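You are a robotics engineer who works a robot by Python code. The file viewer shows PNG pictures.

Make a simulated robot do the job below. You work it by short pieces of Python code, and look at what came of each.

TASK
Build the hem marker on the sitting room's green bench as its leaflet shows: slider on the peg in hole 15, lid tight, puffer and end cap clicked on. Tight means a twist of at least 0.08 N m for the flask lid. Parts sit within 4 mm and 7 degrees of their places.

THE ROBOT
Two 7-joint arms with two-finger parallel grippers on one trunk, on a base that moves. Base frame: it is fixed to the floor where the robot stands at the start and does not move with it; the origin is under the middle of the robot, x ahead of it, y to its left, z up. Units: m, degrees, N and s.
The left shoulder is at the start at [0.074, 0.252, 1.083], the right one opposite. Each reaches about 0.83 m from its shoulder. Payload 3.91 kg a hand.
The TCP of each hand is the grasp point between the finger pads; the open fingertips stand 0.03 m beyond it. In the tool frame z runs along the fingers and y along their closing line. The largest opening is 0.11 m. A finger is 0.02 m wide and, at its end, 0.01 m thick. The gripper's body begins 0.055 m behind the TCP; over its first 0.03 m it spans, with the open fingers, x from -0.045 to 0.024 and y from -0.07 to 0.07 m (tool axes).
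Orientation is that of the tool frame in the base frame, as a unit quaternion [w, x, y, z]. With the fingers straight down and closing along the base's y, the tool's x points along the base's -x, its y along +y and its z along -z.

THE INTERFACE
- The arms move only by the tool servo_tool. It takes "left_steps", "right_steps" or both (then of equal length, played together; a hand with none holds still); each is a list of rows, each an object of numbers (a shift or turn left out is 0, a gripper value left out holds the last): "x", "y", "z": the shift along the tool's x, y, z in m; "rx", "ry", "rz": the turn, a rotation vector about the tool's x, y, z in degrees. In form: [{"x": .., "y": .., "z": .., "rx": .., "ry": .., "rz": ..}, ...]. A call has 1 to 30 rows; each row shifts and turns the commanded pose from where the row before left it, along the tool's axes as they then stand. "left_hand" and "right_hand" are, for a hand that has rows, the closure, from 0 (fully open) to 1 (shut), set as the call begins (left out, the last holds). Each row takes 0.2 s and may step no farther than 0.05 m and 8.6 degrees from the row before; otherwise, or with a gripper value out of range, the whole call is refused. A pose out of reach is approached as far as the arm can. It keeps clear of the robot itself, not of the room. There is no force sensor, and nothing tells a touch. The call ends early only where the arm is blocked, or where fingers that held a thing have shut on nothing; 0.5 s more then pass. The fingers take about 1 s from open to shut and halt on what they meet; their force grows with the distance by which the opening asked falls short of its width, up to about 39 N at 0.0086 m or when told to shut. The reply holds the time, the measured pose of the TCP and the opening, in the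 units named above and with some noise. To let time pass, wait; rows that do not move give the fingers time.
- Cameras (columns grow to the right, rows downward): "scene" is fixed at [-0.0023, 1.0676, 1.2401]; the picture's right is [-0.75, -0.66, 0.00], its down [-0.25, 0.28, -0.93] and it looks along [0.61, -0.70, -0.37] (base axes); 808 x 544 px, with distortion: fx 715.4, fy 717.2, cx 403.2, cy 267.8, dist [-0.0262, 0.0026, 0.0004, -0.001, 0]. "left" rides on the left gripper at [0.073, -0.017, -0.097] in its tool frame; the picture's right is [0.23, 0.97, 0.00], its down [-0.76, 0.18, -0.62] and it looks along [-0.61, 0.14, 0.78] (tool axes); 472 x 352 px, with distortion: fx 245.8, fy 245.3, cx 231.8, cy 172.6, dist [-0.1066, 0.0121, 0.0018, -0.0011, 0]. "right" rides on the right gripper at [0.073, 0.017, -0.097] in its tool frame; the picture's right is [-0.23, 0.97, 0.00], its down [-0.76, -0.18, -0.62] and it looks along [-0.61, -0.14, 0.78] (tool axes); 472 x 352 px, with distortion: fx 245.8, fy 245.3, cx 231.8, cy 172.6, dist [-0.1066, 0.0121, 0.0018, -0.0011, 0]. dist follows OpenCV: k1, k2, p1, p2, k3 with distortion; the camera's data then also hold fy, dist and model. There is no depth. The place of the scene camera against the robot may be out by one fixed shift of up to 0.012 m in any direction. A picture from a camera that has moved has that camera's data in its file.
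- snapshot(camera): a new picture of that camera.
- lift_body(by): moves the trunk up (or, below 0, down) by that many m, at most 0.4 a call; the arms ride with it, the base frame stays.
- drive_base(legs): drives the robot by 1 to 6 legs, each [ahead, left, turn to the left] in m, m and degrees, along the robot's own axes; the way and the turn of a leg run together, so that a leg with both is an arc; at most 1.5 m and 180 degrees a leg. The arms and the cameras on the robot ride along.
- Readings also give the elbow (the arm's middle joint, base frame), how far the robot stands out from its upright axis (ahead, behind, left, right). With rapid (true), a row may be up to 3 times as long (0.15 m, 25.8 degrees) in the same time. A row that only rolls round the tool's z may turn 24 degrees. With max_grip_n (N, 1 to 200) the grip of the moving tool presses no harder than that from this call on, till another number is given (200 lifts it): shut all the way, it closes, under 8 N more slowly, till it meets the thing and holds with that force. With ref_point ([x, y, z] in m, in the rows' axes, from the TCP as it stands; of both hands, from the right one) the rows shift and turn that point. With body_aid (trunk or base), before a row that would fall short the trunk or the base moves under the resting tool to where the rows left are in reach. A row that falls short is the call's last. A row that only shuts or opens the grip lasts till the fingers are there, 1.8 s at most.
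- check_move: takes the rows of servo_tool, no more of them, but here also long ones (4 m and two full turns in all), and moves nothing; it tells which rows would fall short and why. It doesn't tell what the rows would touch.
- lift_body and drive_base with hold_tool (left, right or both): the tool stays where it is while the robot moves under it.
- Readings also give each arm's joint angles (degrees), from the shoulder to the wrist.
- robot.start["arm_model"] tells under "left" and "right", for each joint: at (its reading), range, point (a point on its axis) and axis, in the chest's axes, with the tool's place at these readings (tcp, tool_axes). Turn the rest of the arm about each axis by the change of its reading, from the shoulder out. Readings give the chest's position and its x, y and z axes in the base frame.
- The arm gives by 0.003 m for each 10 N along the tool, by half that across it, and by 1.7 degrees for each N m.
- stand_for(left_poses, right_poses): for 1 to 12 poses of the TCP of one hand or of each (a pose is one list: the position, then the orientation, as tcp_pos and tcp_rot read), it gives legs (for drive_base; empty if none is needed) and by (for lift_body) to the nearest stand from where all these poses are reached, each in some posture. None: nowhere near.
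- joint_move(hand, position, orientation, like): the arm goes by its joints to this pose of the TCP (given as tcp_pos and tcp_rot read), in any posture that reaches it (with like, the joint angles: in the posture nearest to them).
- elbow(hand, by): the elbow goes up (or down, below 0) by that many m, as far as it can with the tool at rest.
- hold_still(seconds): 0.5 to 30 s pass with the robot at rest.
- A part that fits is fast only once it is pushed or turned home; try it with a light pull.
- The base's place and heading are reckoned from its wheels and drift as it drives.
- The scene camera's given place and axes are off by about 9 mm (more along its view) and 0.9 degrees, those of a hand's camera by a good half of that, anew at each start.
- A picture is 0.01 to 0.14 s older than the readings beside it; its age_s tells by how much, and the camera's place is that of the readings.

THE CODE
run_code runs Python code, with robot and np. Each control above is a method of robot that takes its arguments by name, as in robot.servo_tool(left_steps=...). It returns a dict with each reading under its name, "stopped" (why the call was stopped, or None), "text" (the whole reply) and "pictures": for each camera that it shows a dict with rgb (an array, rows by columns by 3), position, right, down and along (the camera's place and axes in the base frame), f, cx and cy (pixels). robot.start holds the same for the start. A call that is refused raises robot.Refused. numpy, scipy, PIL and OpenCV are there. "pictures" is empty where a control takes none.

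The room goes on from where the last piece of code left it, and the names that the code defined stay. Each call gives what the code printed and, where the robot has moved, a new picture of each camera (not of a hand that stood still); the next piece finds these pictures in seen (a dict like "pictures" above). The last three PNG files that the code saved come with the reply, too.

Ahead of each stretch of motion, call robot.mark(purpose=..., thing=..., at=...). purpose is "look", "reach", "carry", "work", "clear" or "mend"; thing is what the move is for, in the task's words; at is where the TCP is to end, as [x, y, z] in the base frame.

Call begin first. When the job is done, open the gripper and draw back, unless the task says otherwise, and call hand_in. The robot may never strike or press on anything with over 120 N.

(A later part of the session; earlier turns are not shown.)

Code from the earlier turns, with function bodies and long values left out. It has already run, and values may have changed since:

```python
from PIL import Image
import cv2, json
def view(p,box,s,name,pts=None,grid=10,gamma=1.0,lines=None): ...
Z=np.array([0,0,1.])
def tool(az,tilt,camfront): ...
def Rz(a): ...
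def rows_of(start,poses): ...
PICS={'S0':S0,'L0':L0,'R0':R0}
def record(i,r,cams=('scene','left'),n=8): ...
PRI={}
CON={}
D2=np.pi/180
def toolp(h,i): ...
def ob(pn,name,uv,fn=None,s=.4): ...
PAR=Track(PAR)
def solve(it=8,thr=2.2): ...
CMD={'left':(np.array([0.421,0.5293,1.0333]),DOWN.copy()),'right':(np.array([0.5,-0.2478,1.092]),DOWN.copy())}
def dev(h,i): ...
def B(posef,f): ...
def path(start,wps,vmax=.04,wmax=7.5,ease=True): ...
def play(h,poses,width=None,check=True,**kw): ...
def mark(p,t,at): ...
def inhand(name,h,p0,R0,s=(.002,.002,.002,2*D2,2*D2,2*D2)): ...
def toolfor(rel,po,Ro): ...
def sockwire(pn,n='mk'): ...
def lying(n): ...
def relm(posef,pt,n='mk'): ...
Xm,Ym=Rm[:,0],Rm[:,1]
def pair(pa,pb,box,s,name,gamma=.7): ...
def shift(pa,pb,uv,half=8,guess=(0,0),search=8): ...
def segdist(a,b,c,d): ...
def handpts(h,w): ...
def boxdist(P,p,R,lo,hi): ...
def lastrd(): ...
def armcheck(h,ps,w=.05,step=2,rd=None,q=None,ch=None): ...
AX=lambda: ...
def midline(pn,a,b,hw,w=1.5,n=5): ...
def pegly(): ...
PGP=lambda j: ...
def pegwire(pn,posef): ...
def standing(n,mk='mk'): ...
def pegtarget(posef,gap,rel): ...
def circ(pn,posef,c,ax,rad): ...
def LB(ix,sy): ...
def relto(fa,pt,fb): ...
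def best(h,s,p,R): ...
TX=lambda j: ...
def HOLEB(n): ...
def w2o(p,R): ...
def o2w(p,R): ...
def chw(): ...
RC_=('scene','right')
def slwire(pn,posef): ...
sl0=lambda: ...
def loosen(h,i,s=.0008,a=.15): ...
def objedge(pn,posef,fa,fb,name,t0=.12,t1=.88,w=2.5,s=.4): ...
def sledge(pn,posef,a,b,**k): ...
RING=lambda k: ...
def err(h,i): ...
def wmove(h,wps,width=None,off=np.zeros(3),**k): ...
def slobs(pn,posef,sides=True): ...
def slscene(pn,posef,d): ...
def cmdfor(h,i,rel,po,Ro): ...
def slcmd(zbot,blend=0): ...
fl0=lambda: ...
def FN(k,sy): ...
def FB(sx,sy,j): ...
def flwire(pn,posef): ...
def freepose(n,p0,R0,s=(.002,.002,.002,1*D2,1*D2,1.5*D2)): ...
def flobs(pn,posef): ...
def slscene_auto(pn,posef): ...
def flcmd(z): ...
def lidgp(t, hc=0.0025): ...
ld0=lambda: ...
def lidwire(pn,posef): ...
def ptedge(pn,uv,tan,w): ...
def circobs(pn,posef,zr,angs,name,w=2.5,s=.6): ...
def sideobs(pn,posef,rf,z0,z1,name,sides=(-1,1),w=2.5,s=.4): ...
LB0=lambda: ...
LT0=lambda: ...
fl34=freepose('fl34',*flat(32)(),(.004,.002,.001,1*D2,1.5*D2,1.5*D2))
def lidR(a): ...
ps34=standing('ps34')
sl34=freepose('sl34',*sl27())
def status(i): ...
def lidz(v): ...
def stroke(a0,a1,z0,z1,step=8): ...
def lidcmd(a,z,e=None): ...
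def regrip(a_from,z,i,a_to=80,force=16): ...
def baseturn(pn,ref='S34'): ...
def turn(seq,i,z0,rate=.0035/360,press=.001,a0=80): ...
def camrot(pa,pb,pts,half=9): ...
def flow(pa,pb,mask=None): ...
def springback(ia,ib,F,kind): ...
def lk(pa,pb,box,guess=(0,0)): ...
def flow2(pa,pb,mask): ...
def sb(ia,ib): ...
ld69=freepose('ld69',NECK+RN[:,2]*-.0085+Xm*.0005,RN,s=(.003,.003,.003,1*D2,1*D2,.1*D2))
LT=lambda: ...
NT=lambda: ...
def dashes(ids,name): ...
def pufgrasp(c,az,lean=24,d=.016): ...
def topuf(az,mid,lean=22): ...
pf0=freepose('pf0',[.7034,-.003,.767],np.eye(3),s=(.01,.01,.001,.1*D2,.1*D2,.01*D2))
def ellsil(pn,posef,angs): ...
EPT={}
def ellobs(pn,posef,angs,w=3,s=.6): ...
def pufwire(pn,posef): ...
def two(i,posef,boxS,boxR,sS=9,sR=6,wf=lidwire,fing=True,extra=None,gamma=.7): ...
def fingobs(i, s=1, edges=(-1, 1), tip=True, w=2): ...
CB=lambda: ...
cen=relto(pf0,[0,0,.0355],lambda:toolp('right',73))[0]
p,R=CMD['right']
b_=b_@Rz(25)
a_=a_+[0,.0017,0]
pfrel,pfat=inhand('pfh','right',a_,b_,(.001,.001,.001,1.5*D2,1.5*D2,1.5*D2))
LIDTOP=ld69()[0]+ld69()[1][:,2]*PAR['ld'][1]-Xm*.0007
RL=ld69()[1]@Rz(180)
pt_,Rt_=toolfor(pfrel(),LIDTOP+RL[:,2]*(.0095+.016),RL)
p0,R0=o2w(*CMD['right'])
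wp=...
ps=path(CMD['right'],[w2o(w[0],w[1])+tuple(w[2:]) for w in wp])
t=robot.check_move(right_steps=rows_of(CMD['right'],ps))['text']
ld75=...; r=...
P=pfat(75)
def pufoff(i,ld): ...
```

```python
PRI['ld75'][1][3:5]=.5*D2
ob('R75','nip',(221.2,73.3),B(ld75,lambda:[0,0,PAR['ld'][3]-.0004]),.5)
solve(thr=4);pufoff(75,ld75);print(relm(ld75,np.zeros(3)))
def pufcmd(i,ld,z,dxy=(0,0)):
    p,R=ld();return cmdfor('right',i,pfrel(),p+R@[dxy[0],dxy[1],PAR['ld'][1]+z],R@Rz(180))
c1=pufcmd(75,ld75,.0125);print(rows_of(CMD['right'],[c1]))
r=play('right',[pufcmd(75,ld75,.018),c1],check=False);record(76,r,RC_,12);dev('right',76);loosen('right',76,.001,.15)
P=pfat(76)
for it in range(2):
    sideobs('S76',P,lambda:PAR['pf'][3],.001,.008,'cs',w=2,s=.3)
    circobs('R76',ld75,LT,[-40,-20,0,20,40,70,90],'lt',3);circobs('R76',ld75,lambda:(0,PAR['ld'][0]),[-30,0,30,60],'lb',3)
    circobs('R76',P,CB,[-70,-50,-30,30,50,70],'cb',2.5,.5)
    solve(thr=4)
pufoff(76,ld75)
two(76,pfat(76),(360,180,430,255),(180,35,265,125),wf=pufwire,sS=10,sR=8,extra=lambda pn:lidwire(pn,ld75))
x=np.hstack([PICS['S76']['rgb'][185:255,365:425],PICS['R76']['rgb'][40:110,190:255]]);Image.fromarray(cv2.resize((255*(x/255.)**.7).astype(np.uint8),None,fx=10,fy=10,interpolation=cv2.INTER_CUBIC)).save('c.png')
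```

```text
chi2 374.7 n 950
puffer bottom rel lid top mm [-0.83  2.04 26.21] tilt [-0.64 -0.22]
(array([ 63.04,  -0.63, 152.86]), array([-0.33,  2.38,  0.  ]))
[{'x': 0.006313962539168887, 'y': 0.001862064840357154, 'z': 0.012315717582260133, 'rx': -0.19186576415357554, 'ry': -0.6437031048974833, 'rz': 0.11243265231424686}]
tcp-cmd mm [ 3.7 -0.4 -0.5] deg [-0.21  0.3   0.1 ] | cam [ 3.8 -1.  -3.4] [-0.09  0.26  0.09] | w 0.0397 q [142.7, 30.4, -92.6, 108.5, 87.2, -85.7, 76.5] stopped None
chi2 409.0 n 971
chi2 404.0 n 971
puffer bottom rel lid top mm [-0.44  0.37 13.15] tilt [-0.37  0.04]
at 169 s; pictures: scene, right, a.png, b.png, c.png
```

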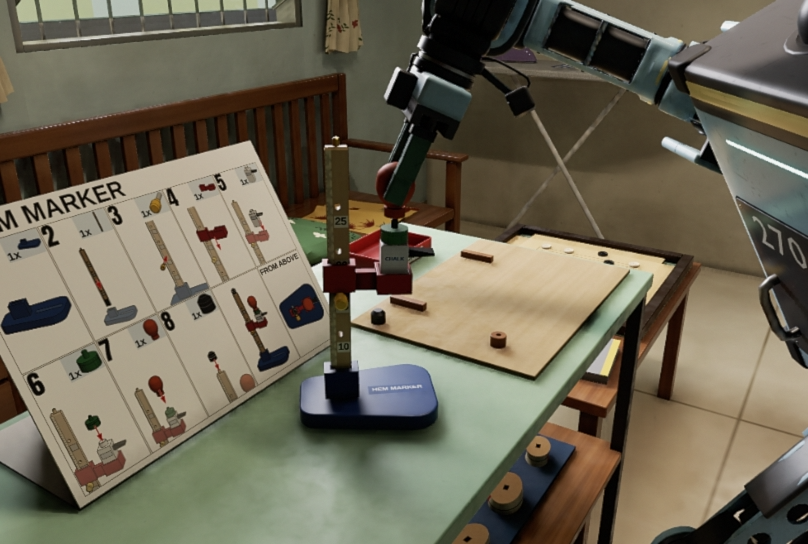

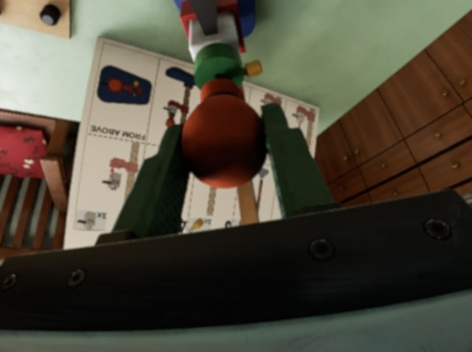

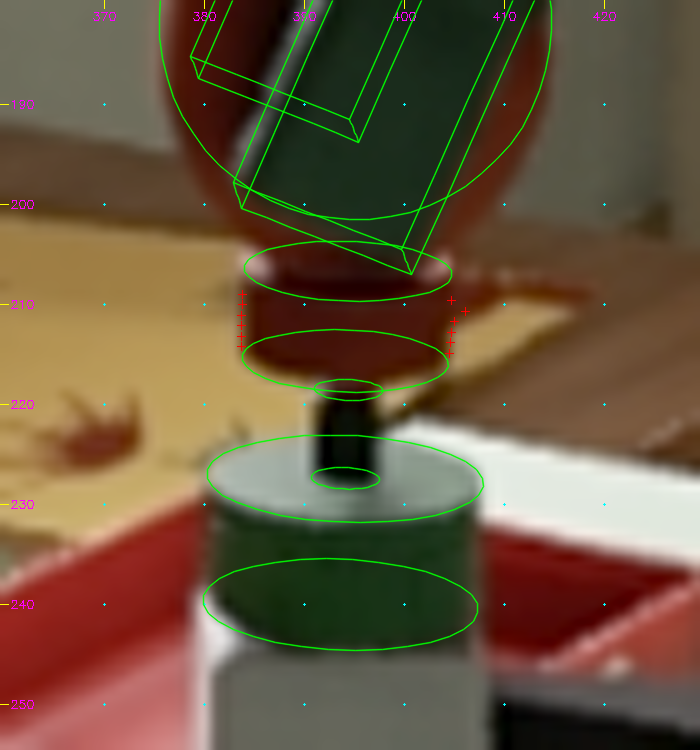

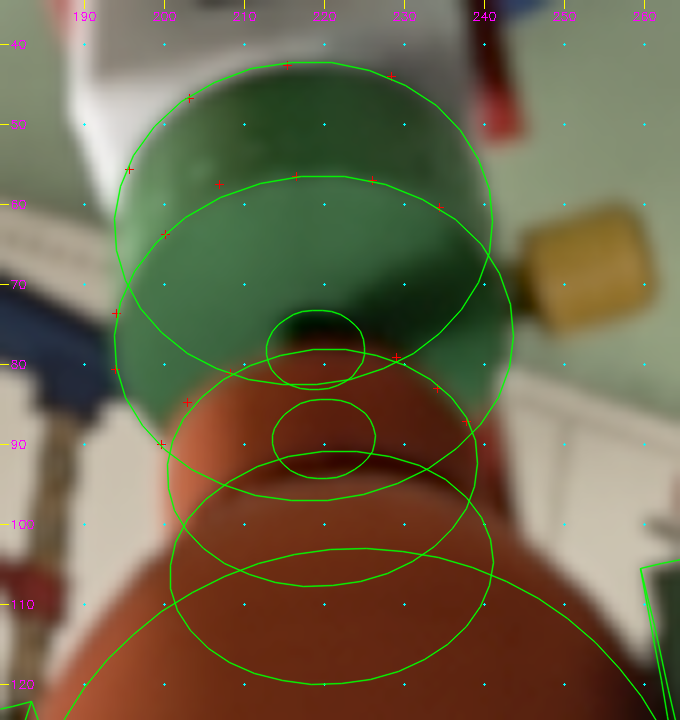

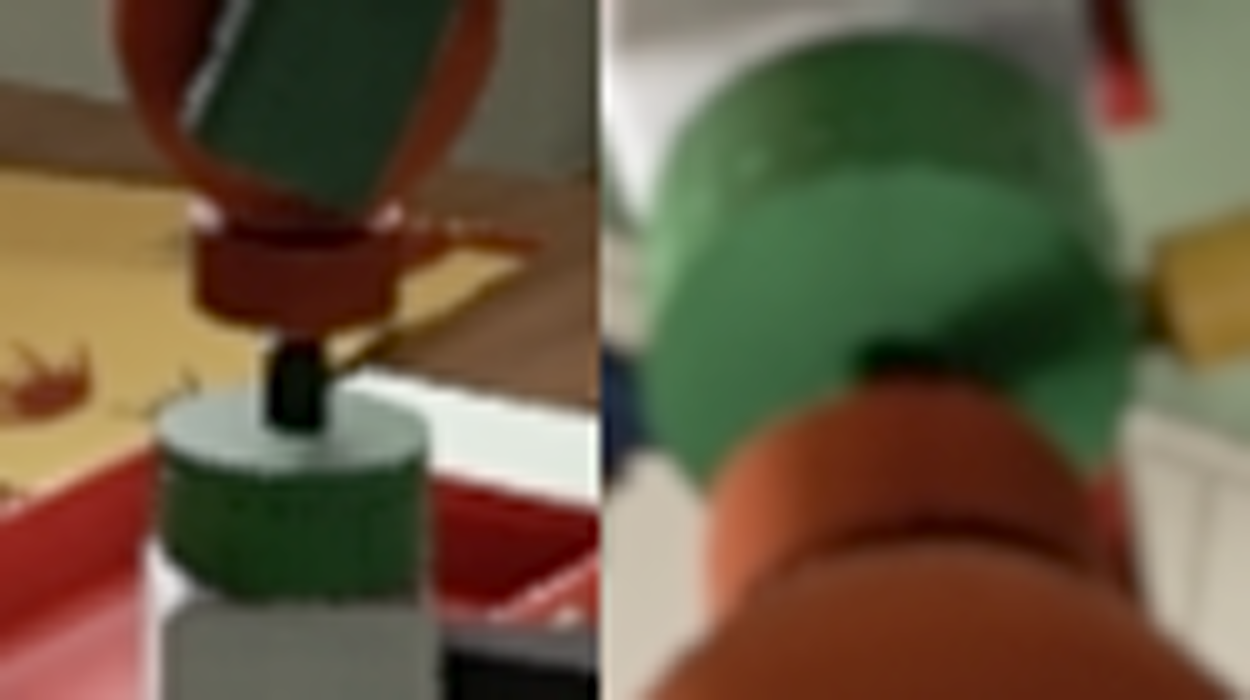

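```python
mark('work','puffer',pufcmd(76,ld75,0)[0])
DX=(-.0002,0)
r=play('right',[pufcmd(76,ld75,z,DX) for z in(.0105,.008,.005,.002,0)],check=False);record(77,r,RC_,12);dev('right',77)
def look(i,bs=(185,300,360,440),br=(15,130,180,265),s=7):
    x=np.hstack([PICS[f'S{i}']['rgb'][bs[0]:bs[1],bs[2]:bs[3]],PICS[f'R{i}']['rgb'][br[0]:br[1],br[2]:br[3]]]);Image.fromarray(cv2.resize((255*(x/255.)**.7).astype(np.uint8),None,fx=s,fy=s,interpolation=cv2.INTER_CUBIC)).save('c.png')
def st2(i,ref='S76',g=12):
    pn=f'S{i}';print('bulb',lk(ref,pn,(372,160,388,178),shift(ref,pn,(381,169),7,(0,g))[:2]),'hand',lk(ref,pn,(384,66,420,108),shift(ref,pn,(398,86),12,(0,g))[:2]),'chalk',lk(ref,pn,(384,255,404,263),shift(ref,pn,(394,258),8)[:2]),'cup',lk(ref,pn,(402,280,414,297),shift(ref,pn,(408,290),7)[:2]),'top',lk(ref,pn,(322,133,348,152),shift(ref,pn,(335,143),9)[:2]),baseturn(pn))
st2(77);look(77)
```

```text
tcp-cmd mm [ 2.8 -0.5  1.3] deg [-0.1   0.12  0.02] | cam [ 1.7 -1.3 -0.4] [-0.25  0.22  0.21] | w 0.0397 q [141.7, 30.5, -93.2, 109.7, 85.5, -85.0, 77.7] stopped None
bulb (array([ 1.29, 12.43]), np.float64(0.998)) hand (array([ 2.12, 13.69]), np.float64(0.995)) chalk (array([0.84, 0.9 ]), np.float64(0.989)) cup (array([0.47, 0.74]), np.float64(0.999)) top (array([0.94, 0.3 ]), np.float64(0.98)) (np.float64(-0.2), np.float64(0.4))
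at 171 s; pictures: scene, right, c.png
```

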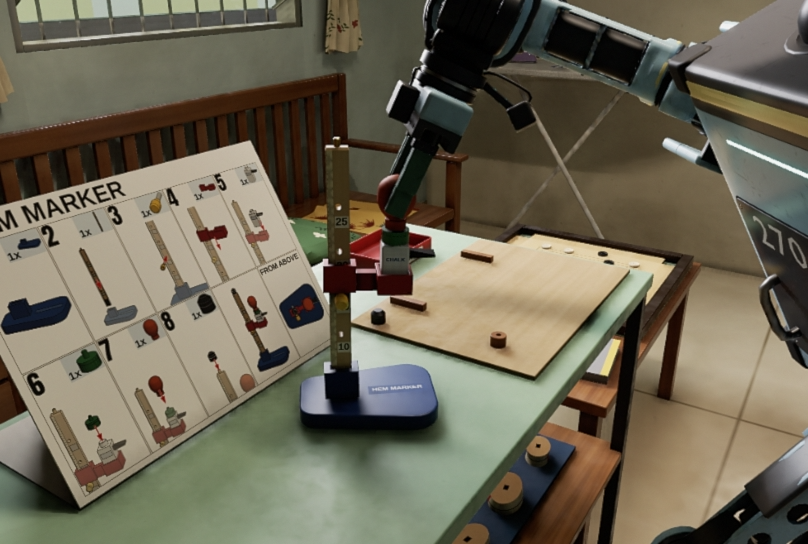

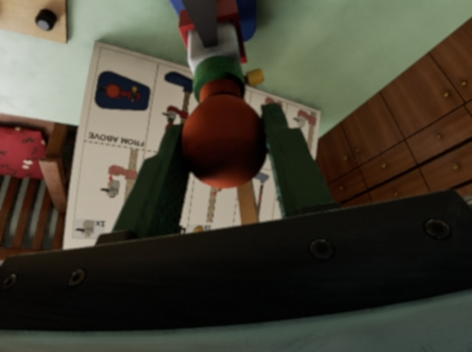

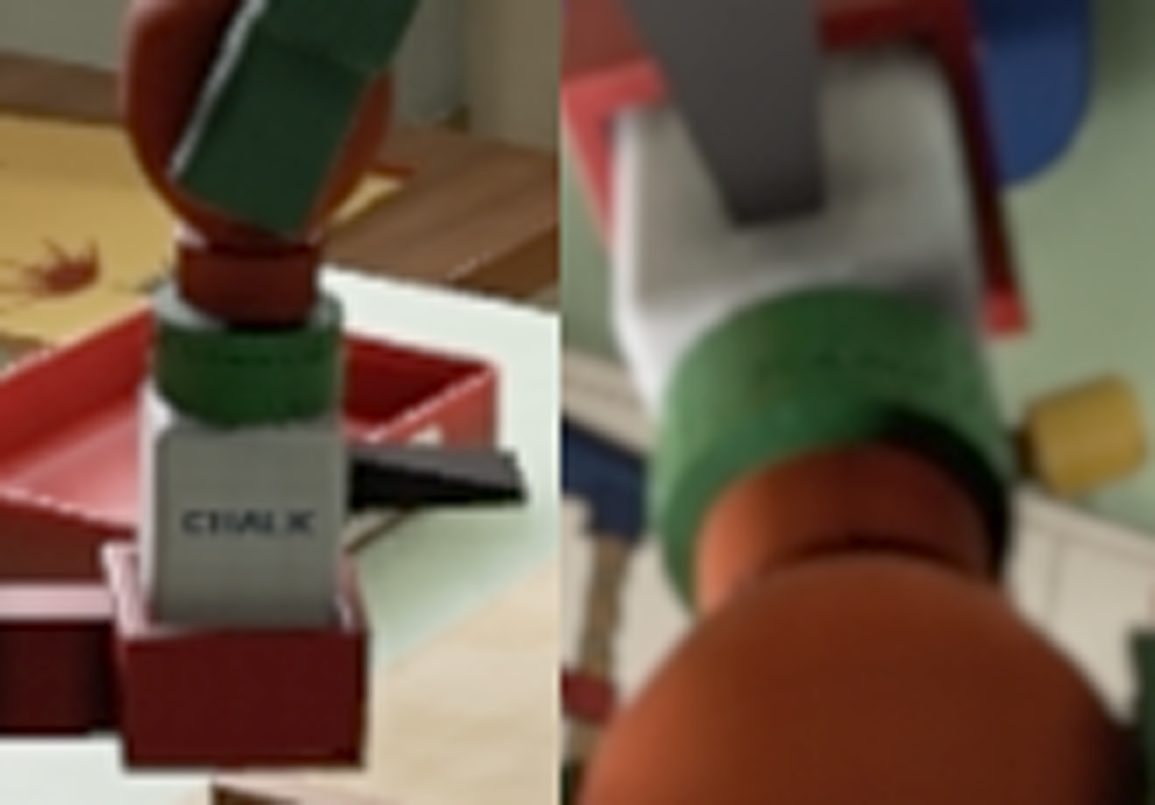

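```python
r=play('right',[pufcmd(76,ld75,z,DX) for z in(-.002,-.004,-.0052)],check=False);record(78,r,RC_,12);dev('right',78)
st2(78,g=15);look(78)
def gapR(i,ref=77):
    print('R: lid/flask edge',lk(f'R{ref}',f'R{i}',(198,50,232,66),shift(f'R{ref}',f'R{i}',(212,58),8)[:2]),'collar top',lk(f'R{ref}',f'R{i}',(205,88,236,100)))
gapR(78)
```

```text
tcp-cmd mm [ 1.8 -1.9  5.6] deg [0.13 0.08 0.2 ] | cam [ 1.9 -2.4  3.1] [0.03 0.15 0.16] | w 0.0397 q [142.4, 30.5, -94.4, 110.0, 85.5, -83.9, 78.0] stopped None
bulb (array([ 1.31, 13.66]), np.float64(0.999)) hand (array([ 2.35, 15.06]), np.float64(0.994)) chalk (array([0.49, 1.66]), np.float64(0.979)) cup (array([0.24, 1.67]), np.float64(0.997)) top (array([0.75, 0.42]), np.float64(0.983)) (np.float64(-0.1), np.float64(0.2))
R: lid/flask edge (array([0.96, 0.3 ]), np.float64(0.992)) collar top (array([-0.05, -0.1 ]), np.float64(0.998))
at 172 s; pictures: scene, c.png
```

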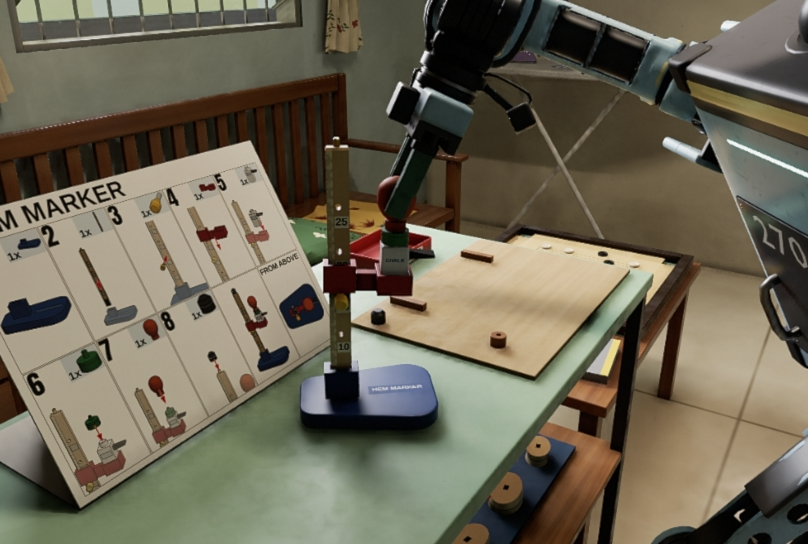

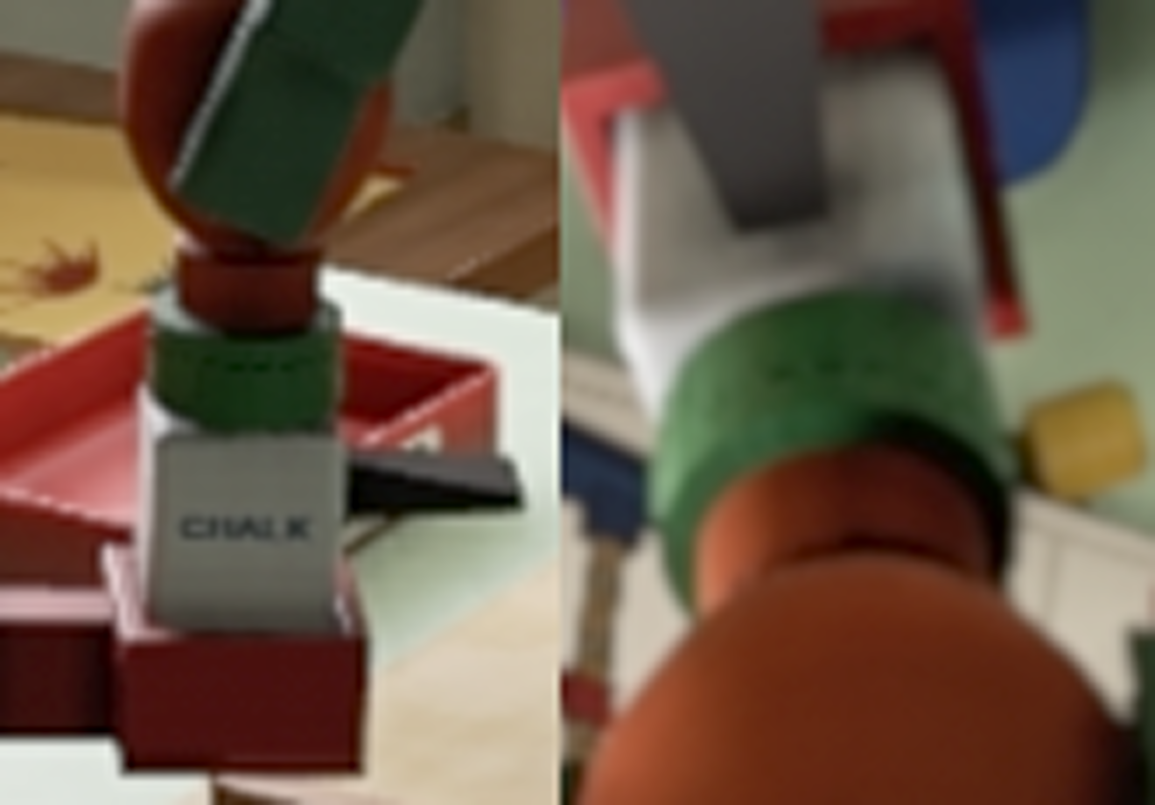

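```python
def lidfit(i):
    loosen('right',i,.001,.15);p,R=pfat(i)();L=freepose(f'ld{i}',p-R[:,2]*(PAR['ld'][1]+.0006),R@Rz(180),s=(.002,.002,.002,1*D2,1*D2,.1*D2));P=pfat(i);S,Rr=f'S{i}',f'R{i}'
    CON[f'coax{i}']=lambda:relto(P,[0,0,0],L)[0][:2]/.0003
    for it in range(2):
        sideobs(S,P,lambda:PAR['pf'][3],.001,.008,'cs',w=2,s=.3);circobs(S,P,CB,[-65,-50,50,65],'cb',1.2,.4)
        ellobs(S,P,[-85,-70,-55,-40,-25,-10],2.5,.6)
        circobs(S,L,LT,[-65,-50,-35,35,50,65],'lt',1.2,.4)
        circobs(Rr,L,LT,[-20,0,20,40,90],'lt',2.5);circobs(Rr,L,lambda:(0,PAR['ld'][0]),[-10,10,30,60],'lb',3)
        circobs(Rr,P,CB,[0,15,30,50,70],'cb',2.5,.5)
        solve(thr=4)
    pufoff(i,L);print(relm(L,np.zeros(3)));return L
ld78=lidfit(78)
two(78,pfat(78),(365,205,425,255),(180,45,260,115),wf=pufwire,sS=13,sR=10,extra=lambda pn:lidwire(pn,ld78),fing=False)
```

```text
chi2 429.2 n 1003
chi2 429.8 n 1003
puffer bottom rel lid top mm [0.13 0.11 0.47] tilt [ 0.37 -0.51]
(array([ 63.52,  -1.59, 151.6 ]), array([-0.83,  2.84,  0.1 ]))
at 172 s; pictures: a.png, b.png
```

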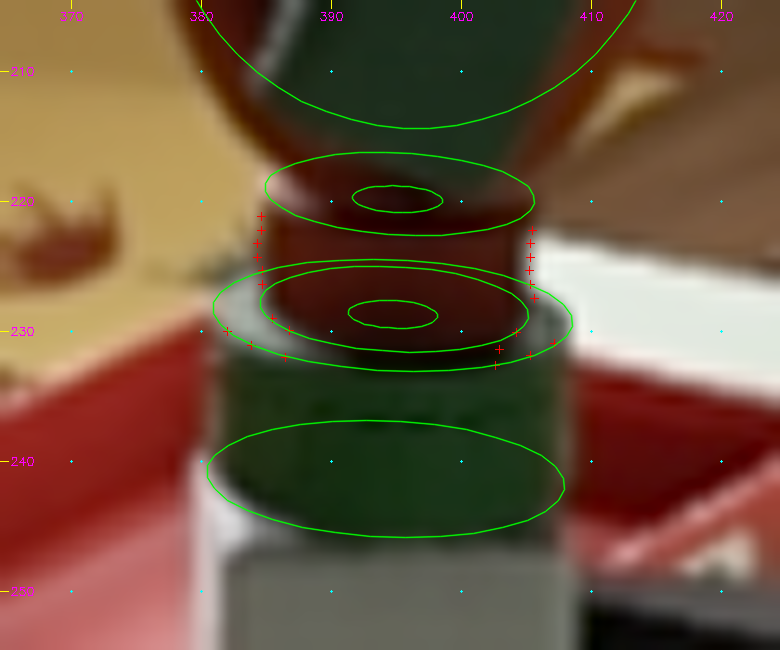

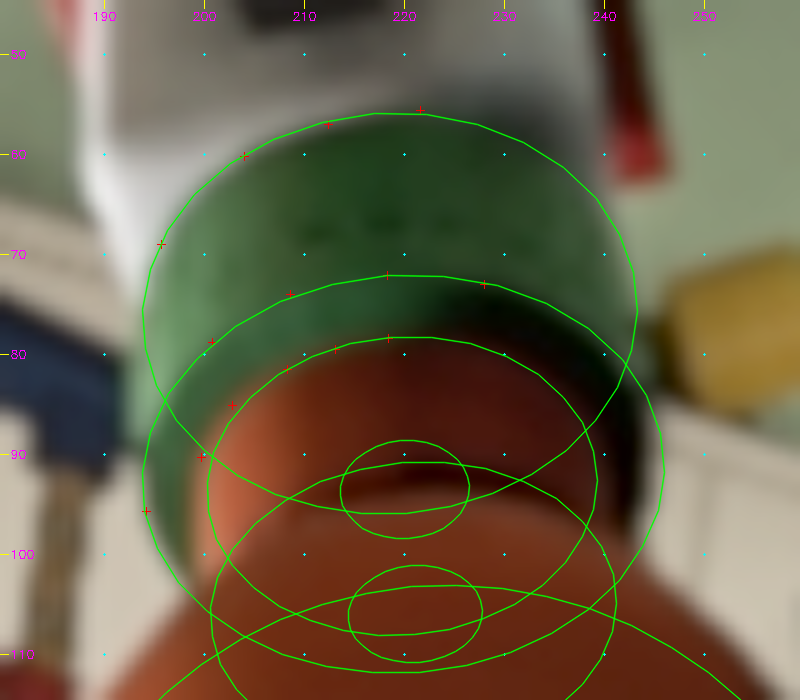

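```python
r=play('right',[pufcmd(76,ld75,z,DX) for z in(-.007,-.0088)],check=False);record(79,r,RC_,12);dev('right',79)
st2(79,g=15);look(79);gapR(79);gapR(79,78)
for a,b in[(77,78),(78,79)]: print(a,b,'collar',lk(f'S{a}',f'S{b}',(382,215,392,226)),'lid',lk(f'S{a}',f'S{b}',(383,241,406,250)),'R lid top',lk(f'R{a}',f'R{b}',(203,64,228,75)),'R bulb',lk(f'R{a}',f'R{b}',(200,172,250,192)))
```

```text
tcp-cmd mm [ 2.  -2.2  8.8] deg [ 0.53 -0.34  0.32] | cam [ 2.2 -1.5  6.6] [ 0.37 -0.2   0.24] | w 0.0397 q [142.2, 30.6, -94.3, 109.9, 85.4, -83.7, 77.8] stopped None
bulb (array([ 1.28, 14.21]), np.float64(0.999)) hand (array([ 2.5 , 15.64]), np.float64(0.994)) chalk (array([0.59, 2.36]), np.float64(0.955)) cup (array([0.2 , 2.31]), np.float64(0.993)) top (array([1.04, 0.47]), np.float64(0.983)) (np.float64(-0.1), np.float64(0.2))
R: lid/flask edge (array([ 1.37, -0.07]), np.float64(0.986)) collar top (array([-0.07, -0.1 ]), np.float64(0.998))
R: lid/flask edge (array([ 0.28, -0.3 ]), np.float64(0.998)) collar top (array([-0.01, -0.  ]), np.float64(1.0))
77 78 collar (array([-0.19,  0.92]), np.float64(0.994)) lid (array([0.03, 1.08]), np.float64(0.983)) R lid top (array([-0.16,  0.79]), np.float64(0.988)) R bulb (array([-0.02, -0.02]), np.float64(0.999))
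78 79 collar (array([-0.06,  0.47]), np.float64(0.996)) lid (array([-0.01,  0.42]), np.float64(0.993)) R lid top (array([ 0.01, -0.09]), np.float64(0.999)) R bulb (array([-0.02,  0.  ]), np.float64(0.999))
at 172 s; pictures: scene, c.png
```

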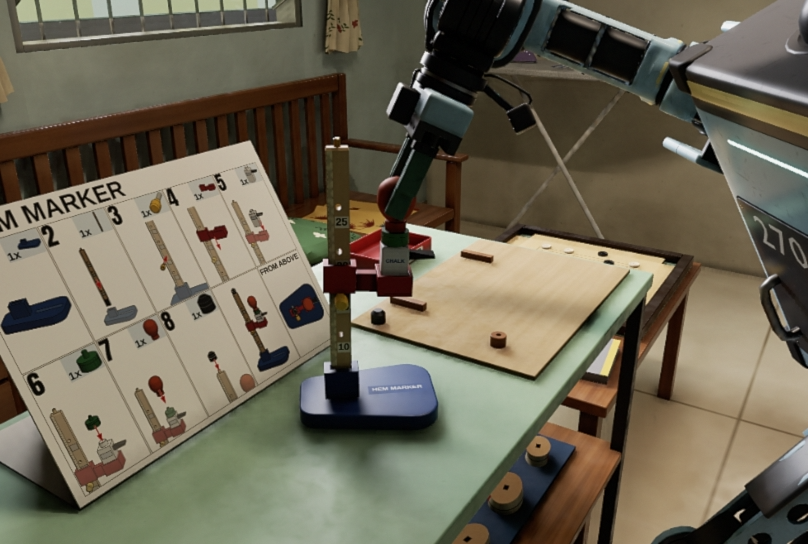

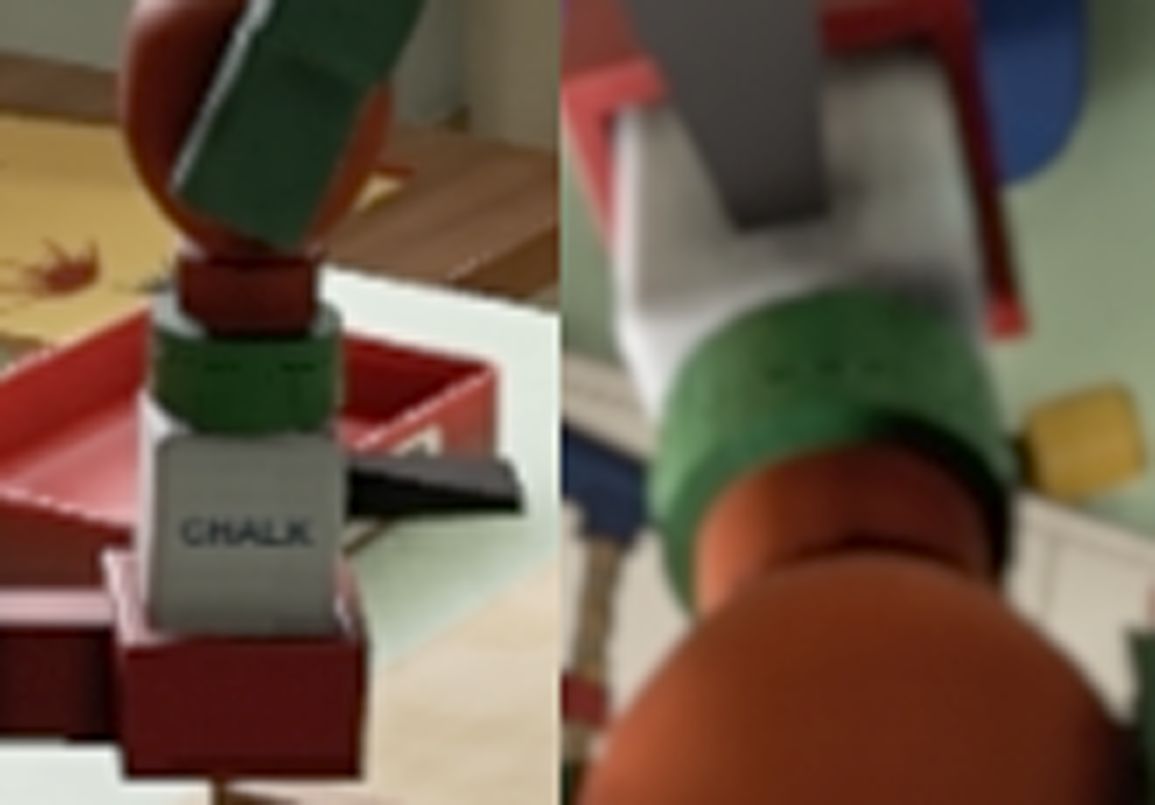

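```python
r=play('right',[pufcmd(76,ld75,z,DX) for z in(-.005,-.001,.002)],check=False);record(80,r,RC_,12);dev('right',80)
st2(80,g=9);look(80);gapR(80,79)
print('R lid top',lk('R79','R80',(203,64,228,75)),'R bulb',lk('R79','R80',(200,172,250,192)))
pair('S76','S80',(290,120,460,440),3,'b.png')
```

```text
tcp-cmd mm [ 4.   0.3 -0.4] deg [0.   0.1  0.12] | cam [ 2.8 -1.5 -2.3] [-0.18  0.18  0.12] | w 0.0397 q [142.3, 30.5, -94.0, 109.3, 86.2, -84.3, 77.3] stopped None
bulb (array([ 0.18, 12.46]), np.float64(0.998)) hand (array([ 0.54, 13.7 ]), np.float64(0.996)) chalk (array([-0.  ,  0.61]), np.float64(0.978)) cup (array([0.08, 0.47]), np.float64(0.999)) top (array([-0.  ,  0.29]), np.float64(0.987)) (np.float64(-0.2), np.float64(0.4))
R: lid/flask edge (array([ 0.1 , -0.07]), np.float64(0.995)) collar top (array([0.08, 0.05]), np.float64(0.998))
R lid top (array([0.16, 0.07]), np.float64(0.999)) R bulb (array([0.1 , 0.06]), np.float64(0.999))
at 173 s; pictures: scene, c.png, b.png
```

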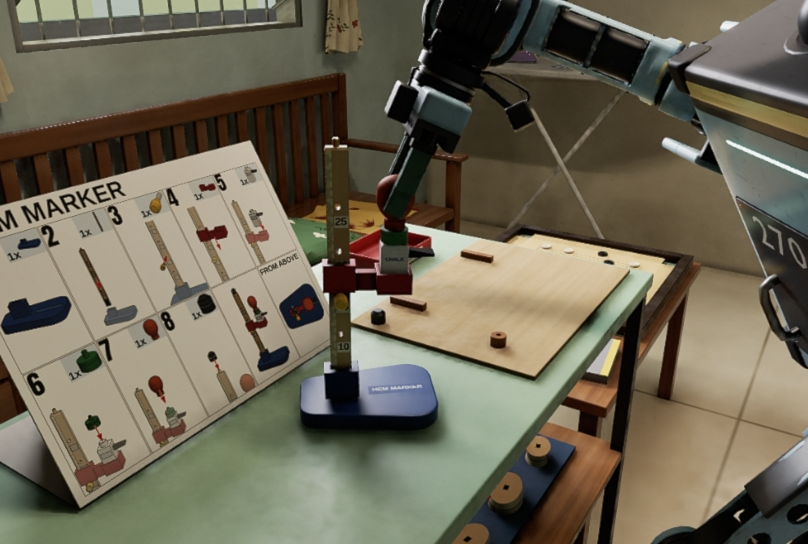

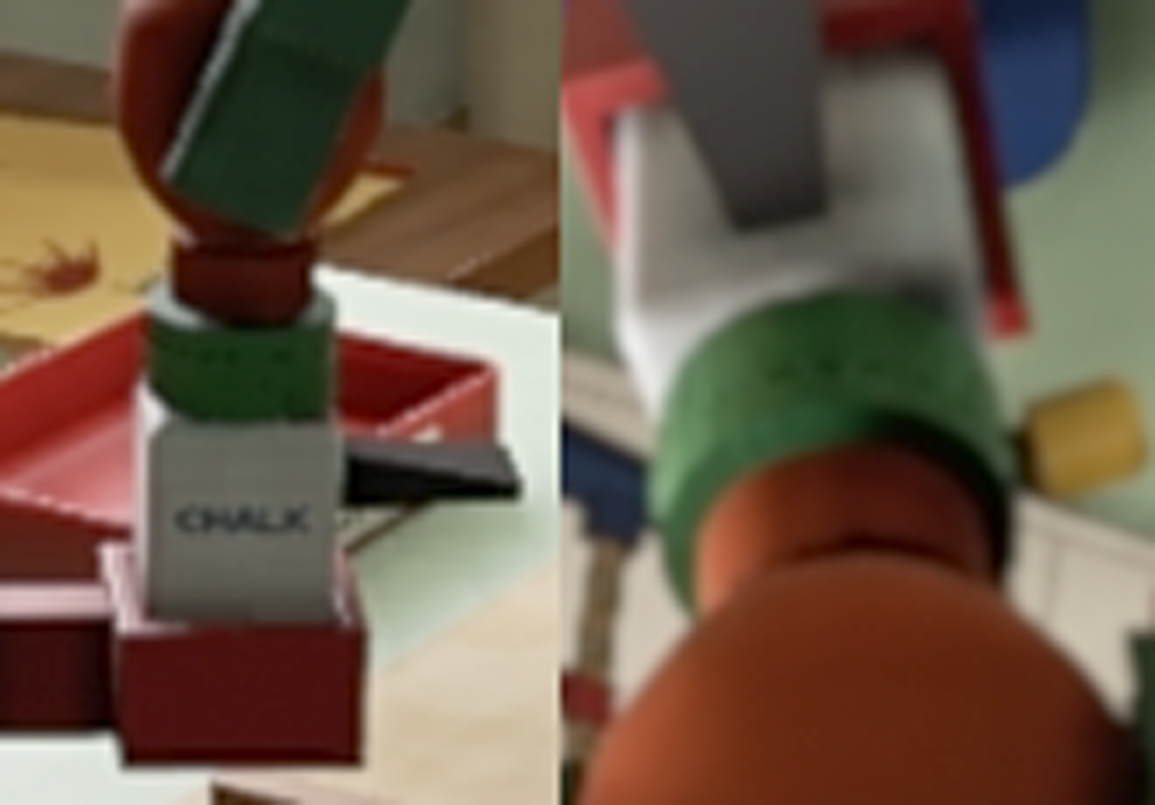

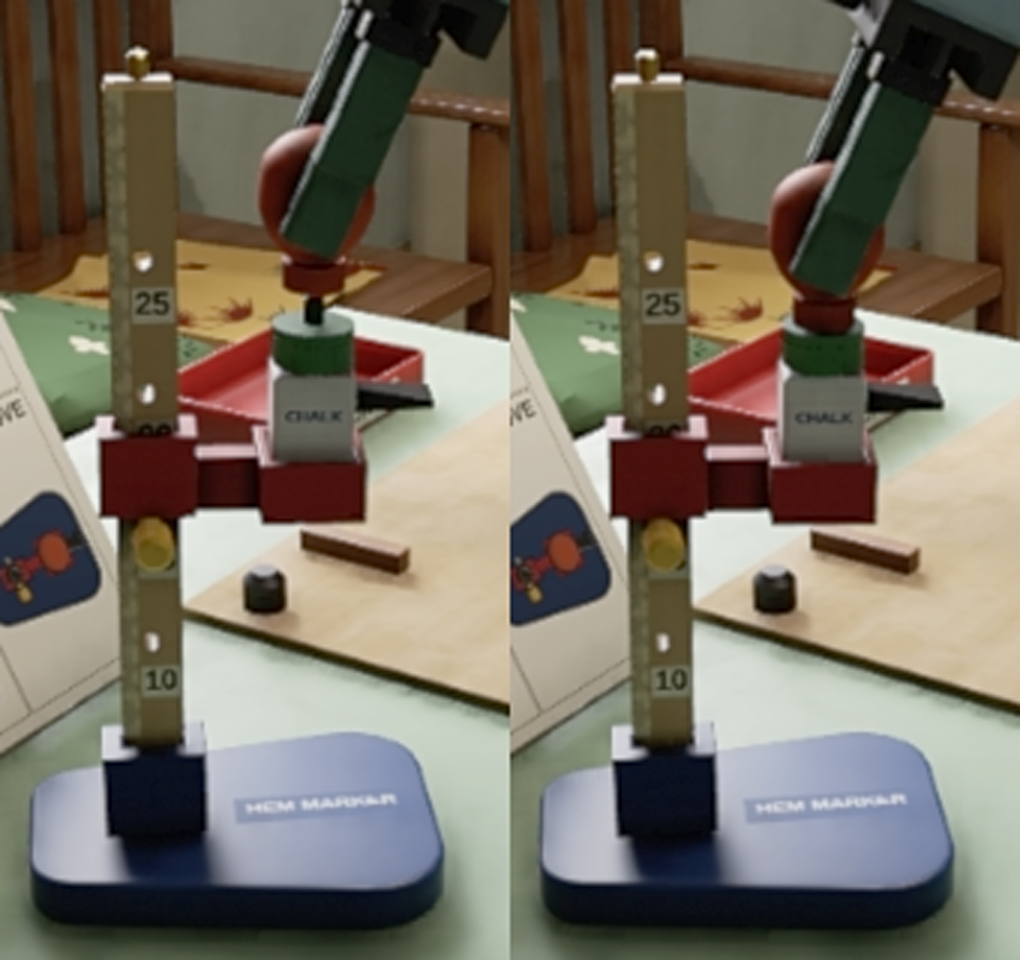

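```python
r=play('right',[pufcmd(76,ld75,z,DX) for z in(.0065,)],check=False);record(81,r,RC_,12);dev('right',81)
st2(81,g=8);look(81);gapR(81,79)
print('R lid top',lk('R79','R81',(203,64,228,75)),'R bulb',lk('R79','R81',(200,172,250,192)))
pair('S80','S81',(290,120,460,440),3,'b.png')
```

```text
tcp-cmd mm [ 2.8  0.9 -0.8] deg [-0.04 -0.07  0.13] | cam [ 3.5 -1.  -3.2] [-0.06  0.06  0.16] | w 0.0397 q [142.6, 30.4, -93.6, 109.1, 86.5, -84.7, 77.1] stopped None
bulb (array([-0.15,  8.5 ]), np.float64(0.999)) hand (array([0.1 , 9.36]), np.float64(0.998)) chalk (array([-0.3 , -3.25]), np.float64(0.984)) cup (array([-0.27, -0.29]), np.float64(0.999)) top (array([-1.06,  0.24]), np.float64(0.981)) (np.float64(-0.2), np.float64(0.4))
R: lid/flask edge (array([-0.01, -0.04]), np.float64(0.99)) collar top (array([0.03, 0.03]), np.float64(0.998))
R lid top (array([ 0.27, -0.03]), np.float64(0.998)) R bulb (array([-0.52, -0.14]), np.float64(0.993))
at 174 s; pictures: scene, right, c.png, b.png
```

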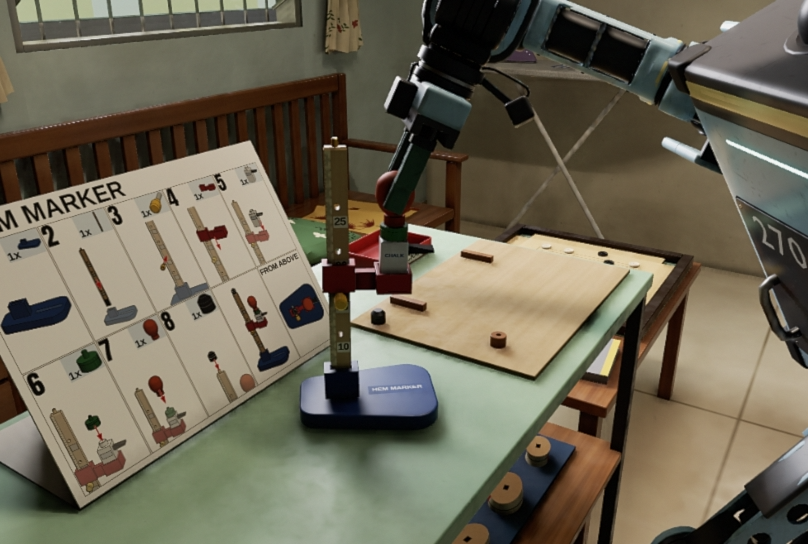

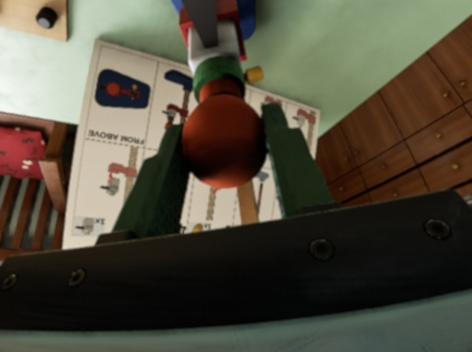

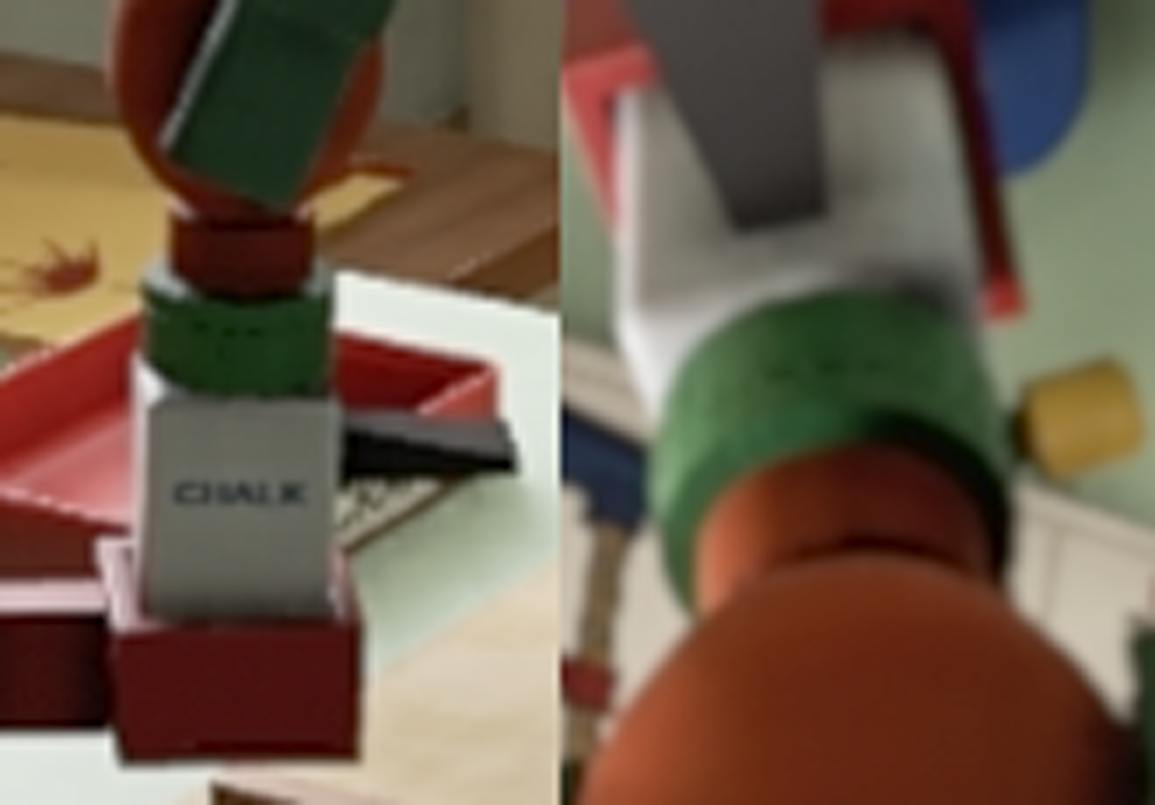

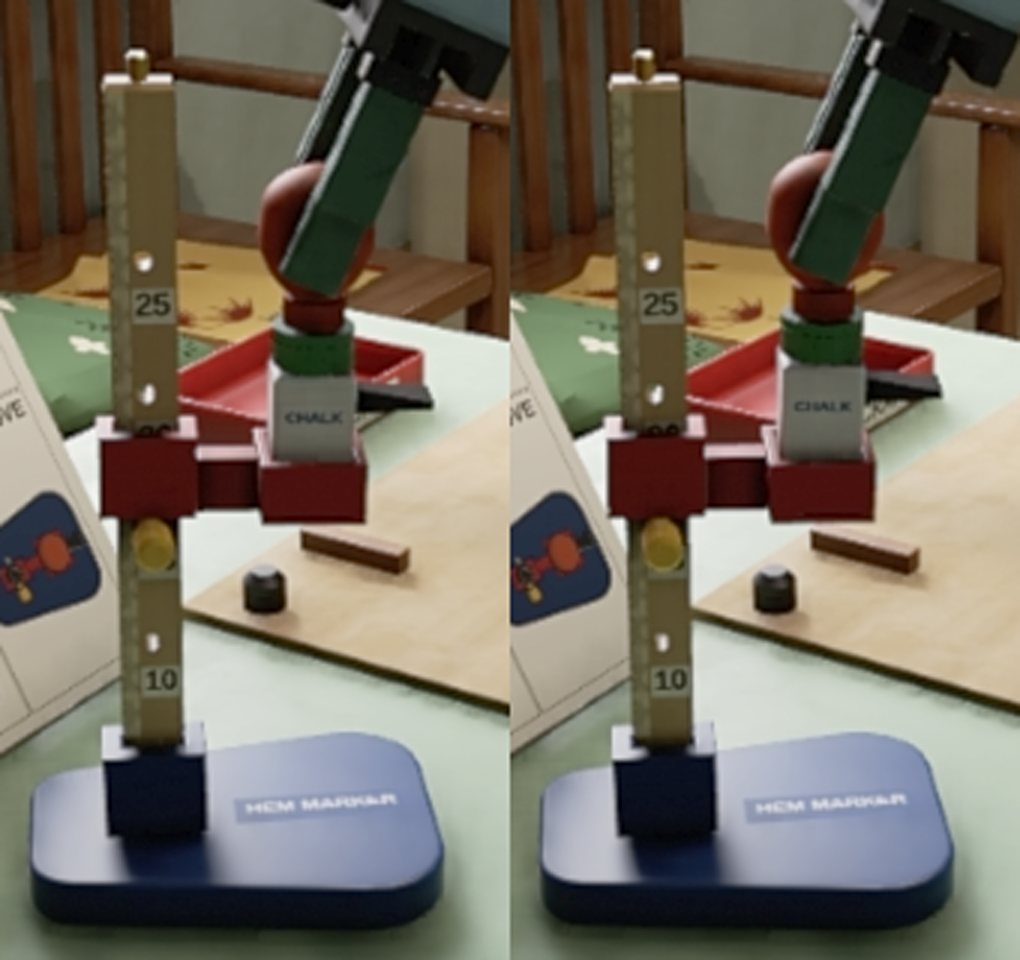

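```python
print(relm(fl34,np.zeros(3)),relm(sl34,np.zeros(3)),relm(ps34,np.zeros(3)))
loosen('right',81,.001,.15)
a,b=relto(ld78,[0,0,.0088],pfat(78));p,R=pfat(81)()
fl81=freepose('fl81',p+R@a,R@Rz(180),s=(.0005,.0005,.001,1*D2,1*D2,5*D2))
view(PICS['R81'],(160,0,280,100),9,'a.png',lines=flwire('R81',fl81)+slwire('R81',sl34),gamma=.7)
view(PICS['S81'],(315,230,445,330),9,'b.png',lines=flwire('S81',fl81)+slwire('S81',sl34),gamma=.7)
x=np.hstack([PICS['S81']['rgb'][300:335,360:395],PICS['R81']['rgb'][0:35,28:63],PICS['R76']['rgb'][0:35,32:67]]);Image.fromarray(cv2.resize((255*(x/255.)**.55).astype(np.uint8),None,fx=12,fy=12,interpolation=cv2.INTER_CUBIC)).save('c.png')
```

```text
(array([ 63.34,   0.35, 161.89]), array([-0.87,  1.82,  0.64])) (array([  2.55,   0.32, 129.39]), array([-0.22,  1.55, -0.68])) (array([ 1.81,  0.26, 95.81]), array([-0.13,  0.97, -0.24]))
at 174 s; pictures: a.png, b.png, c.png
```

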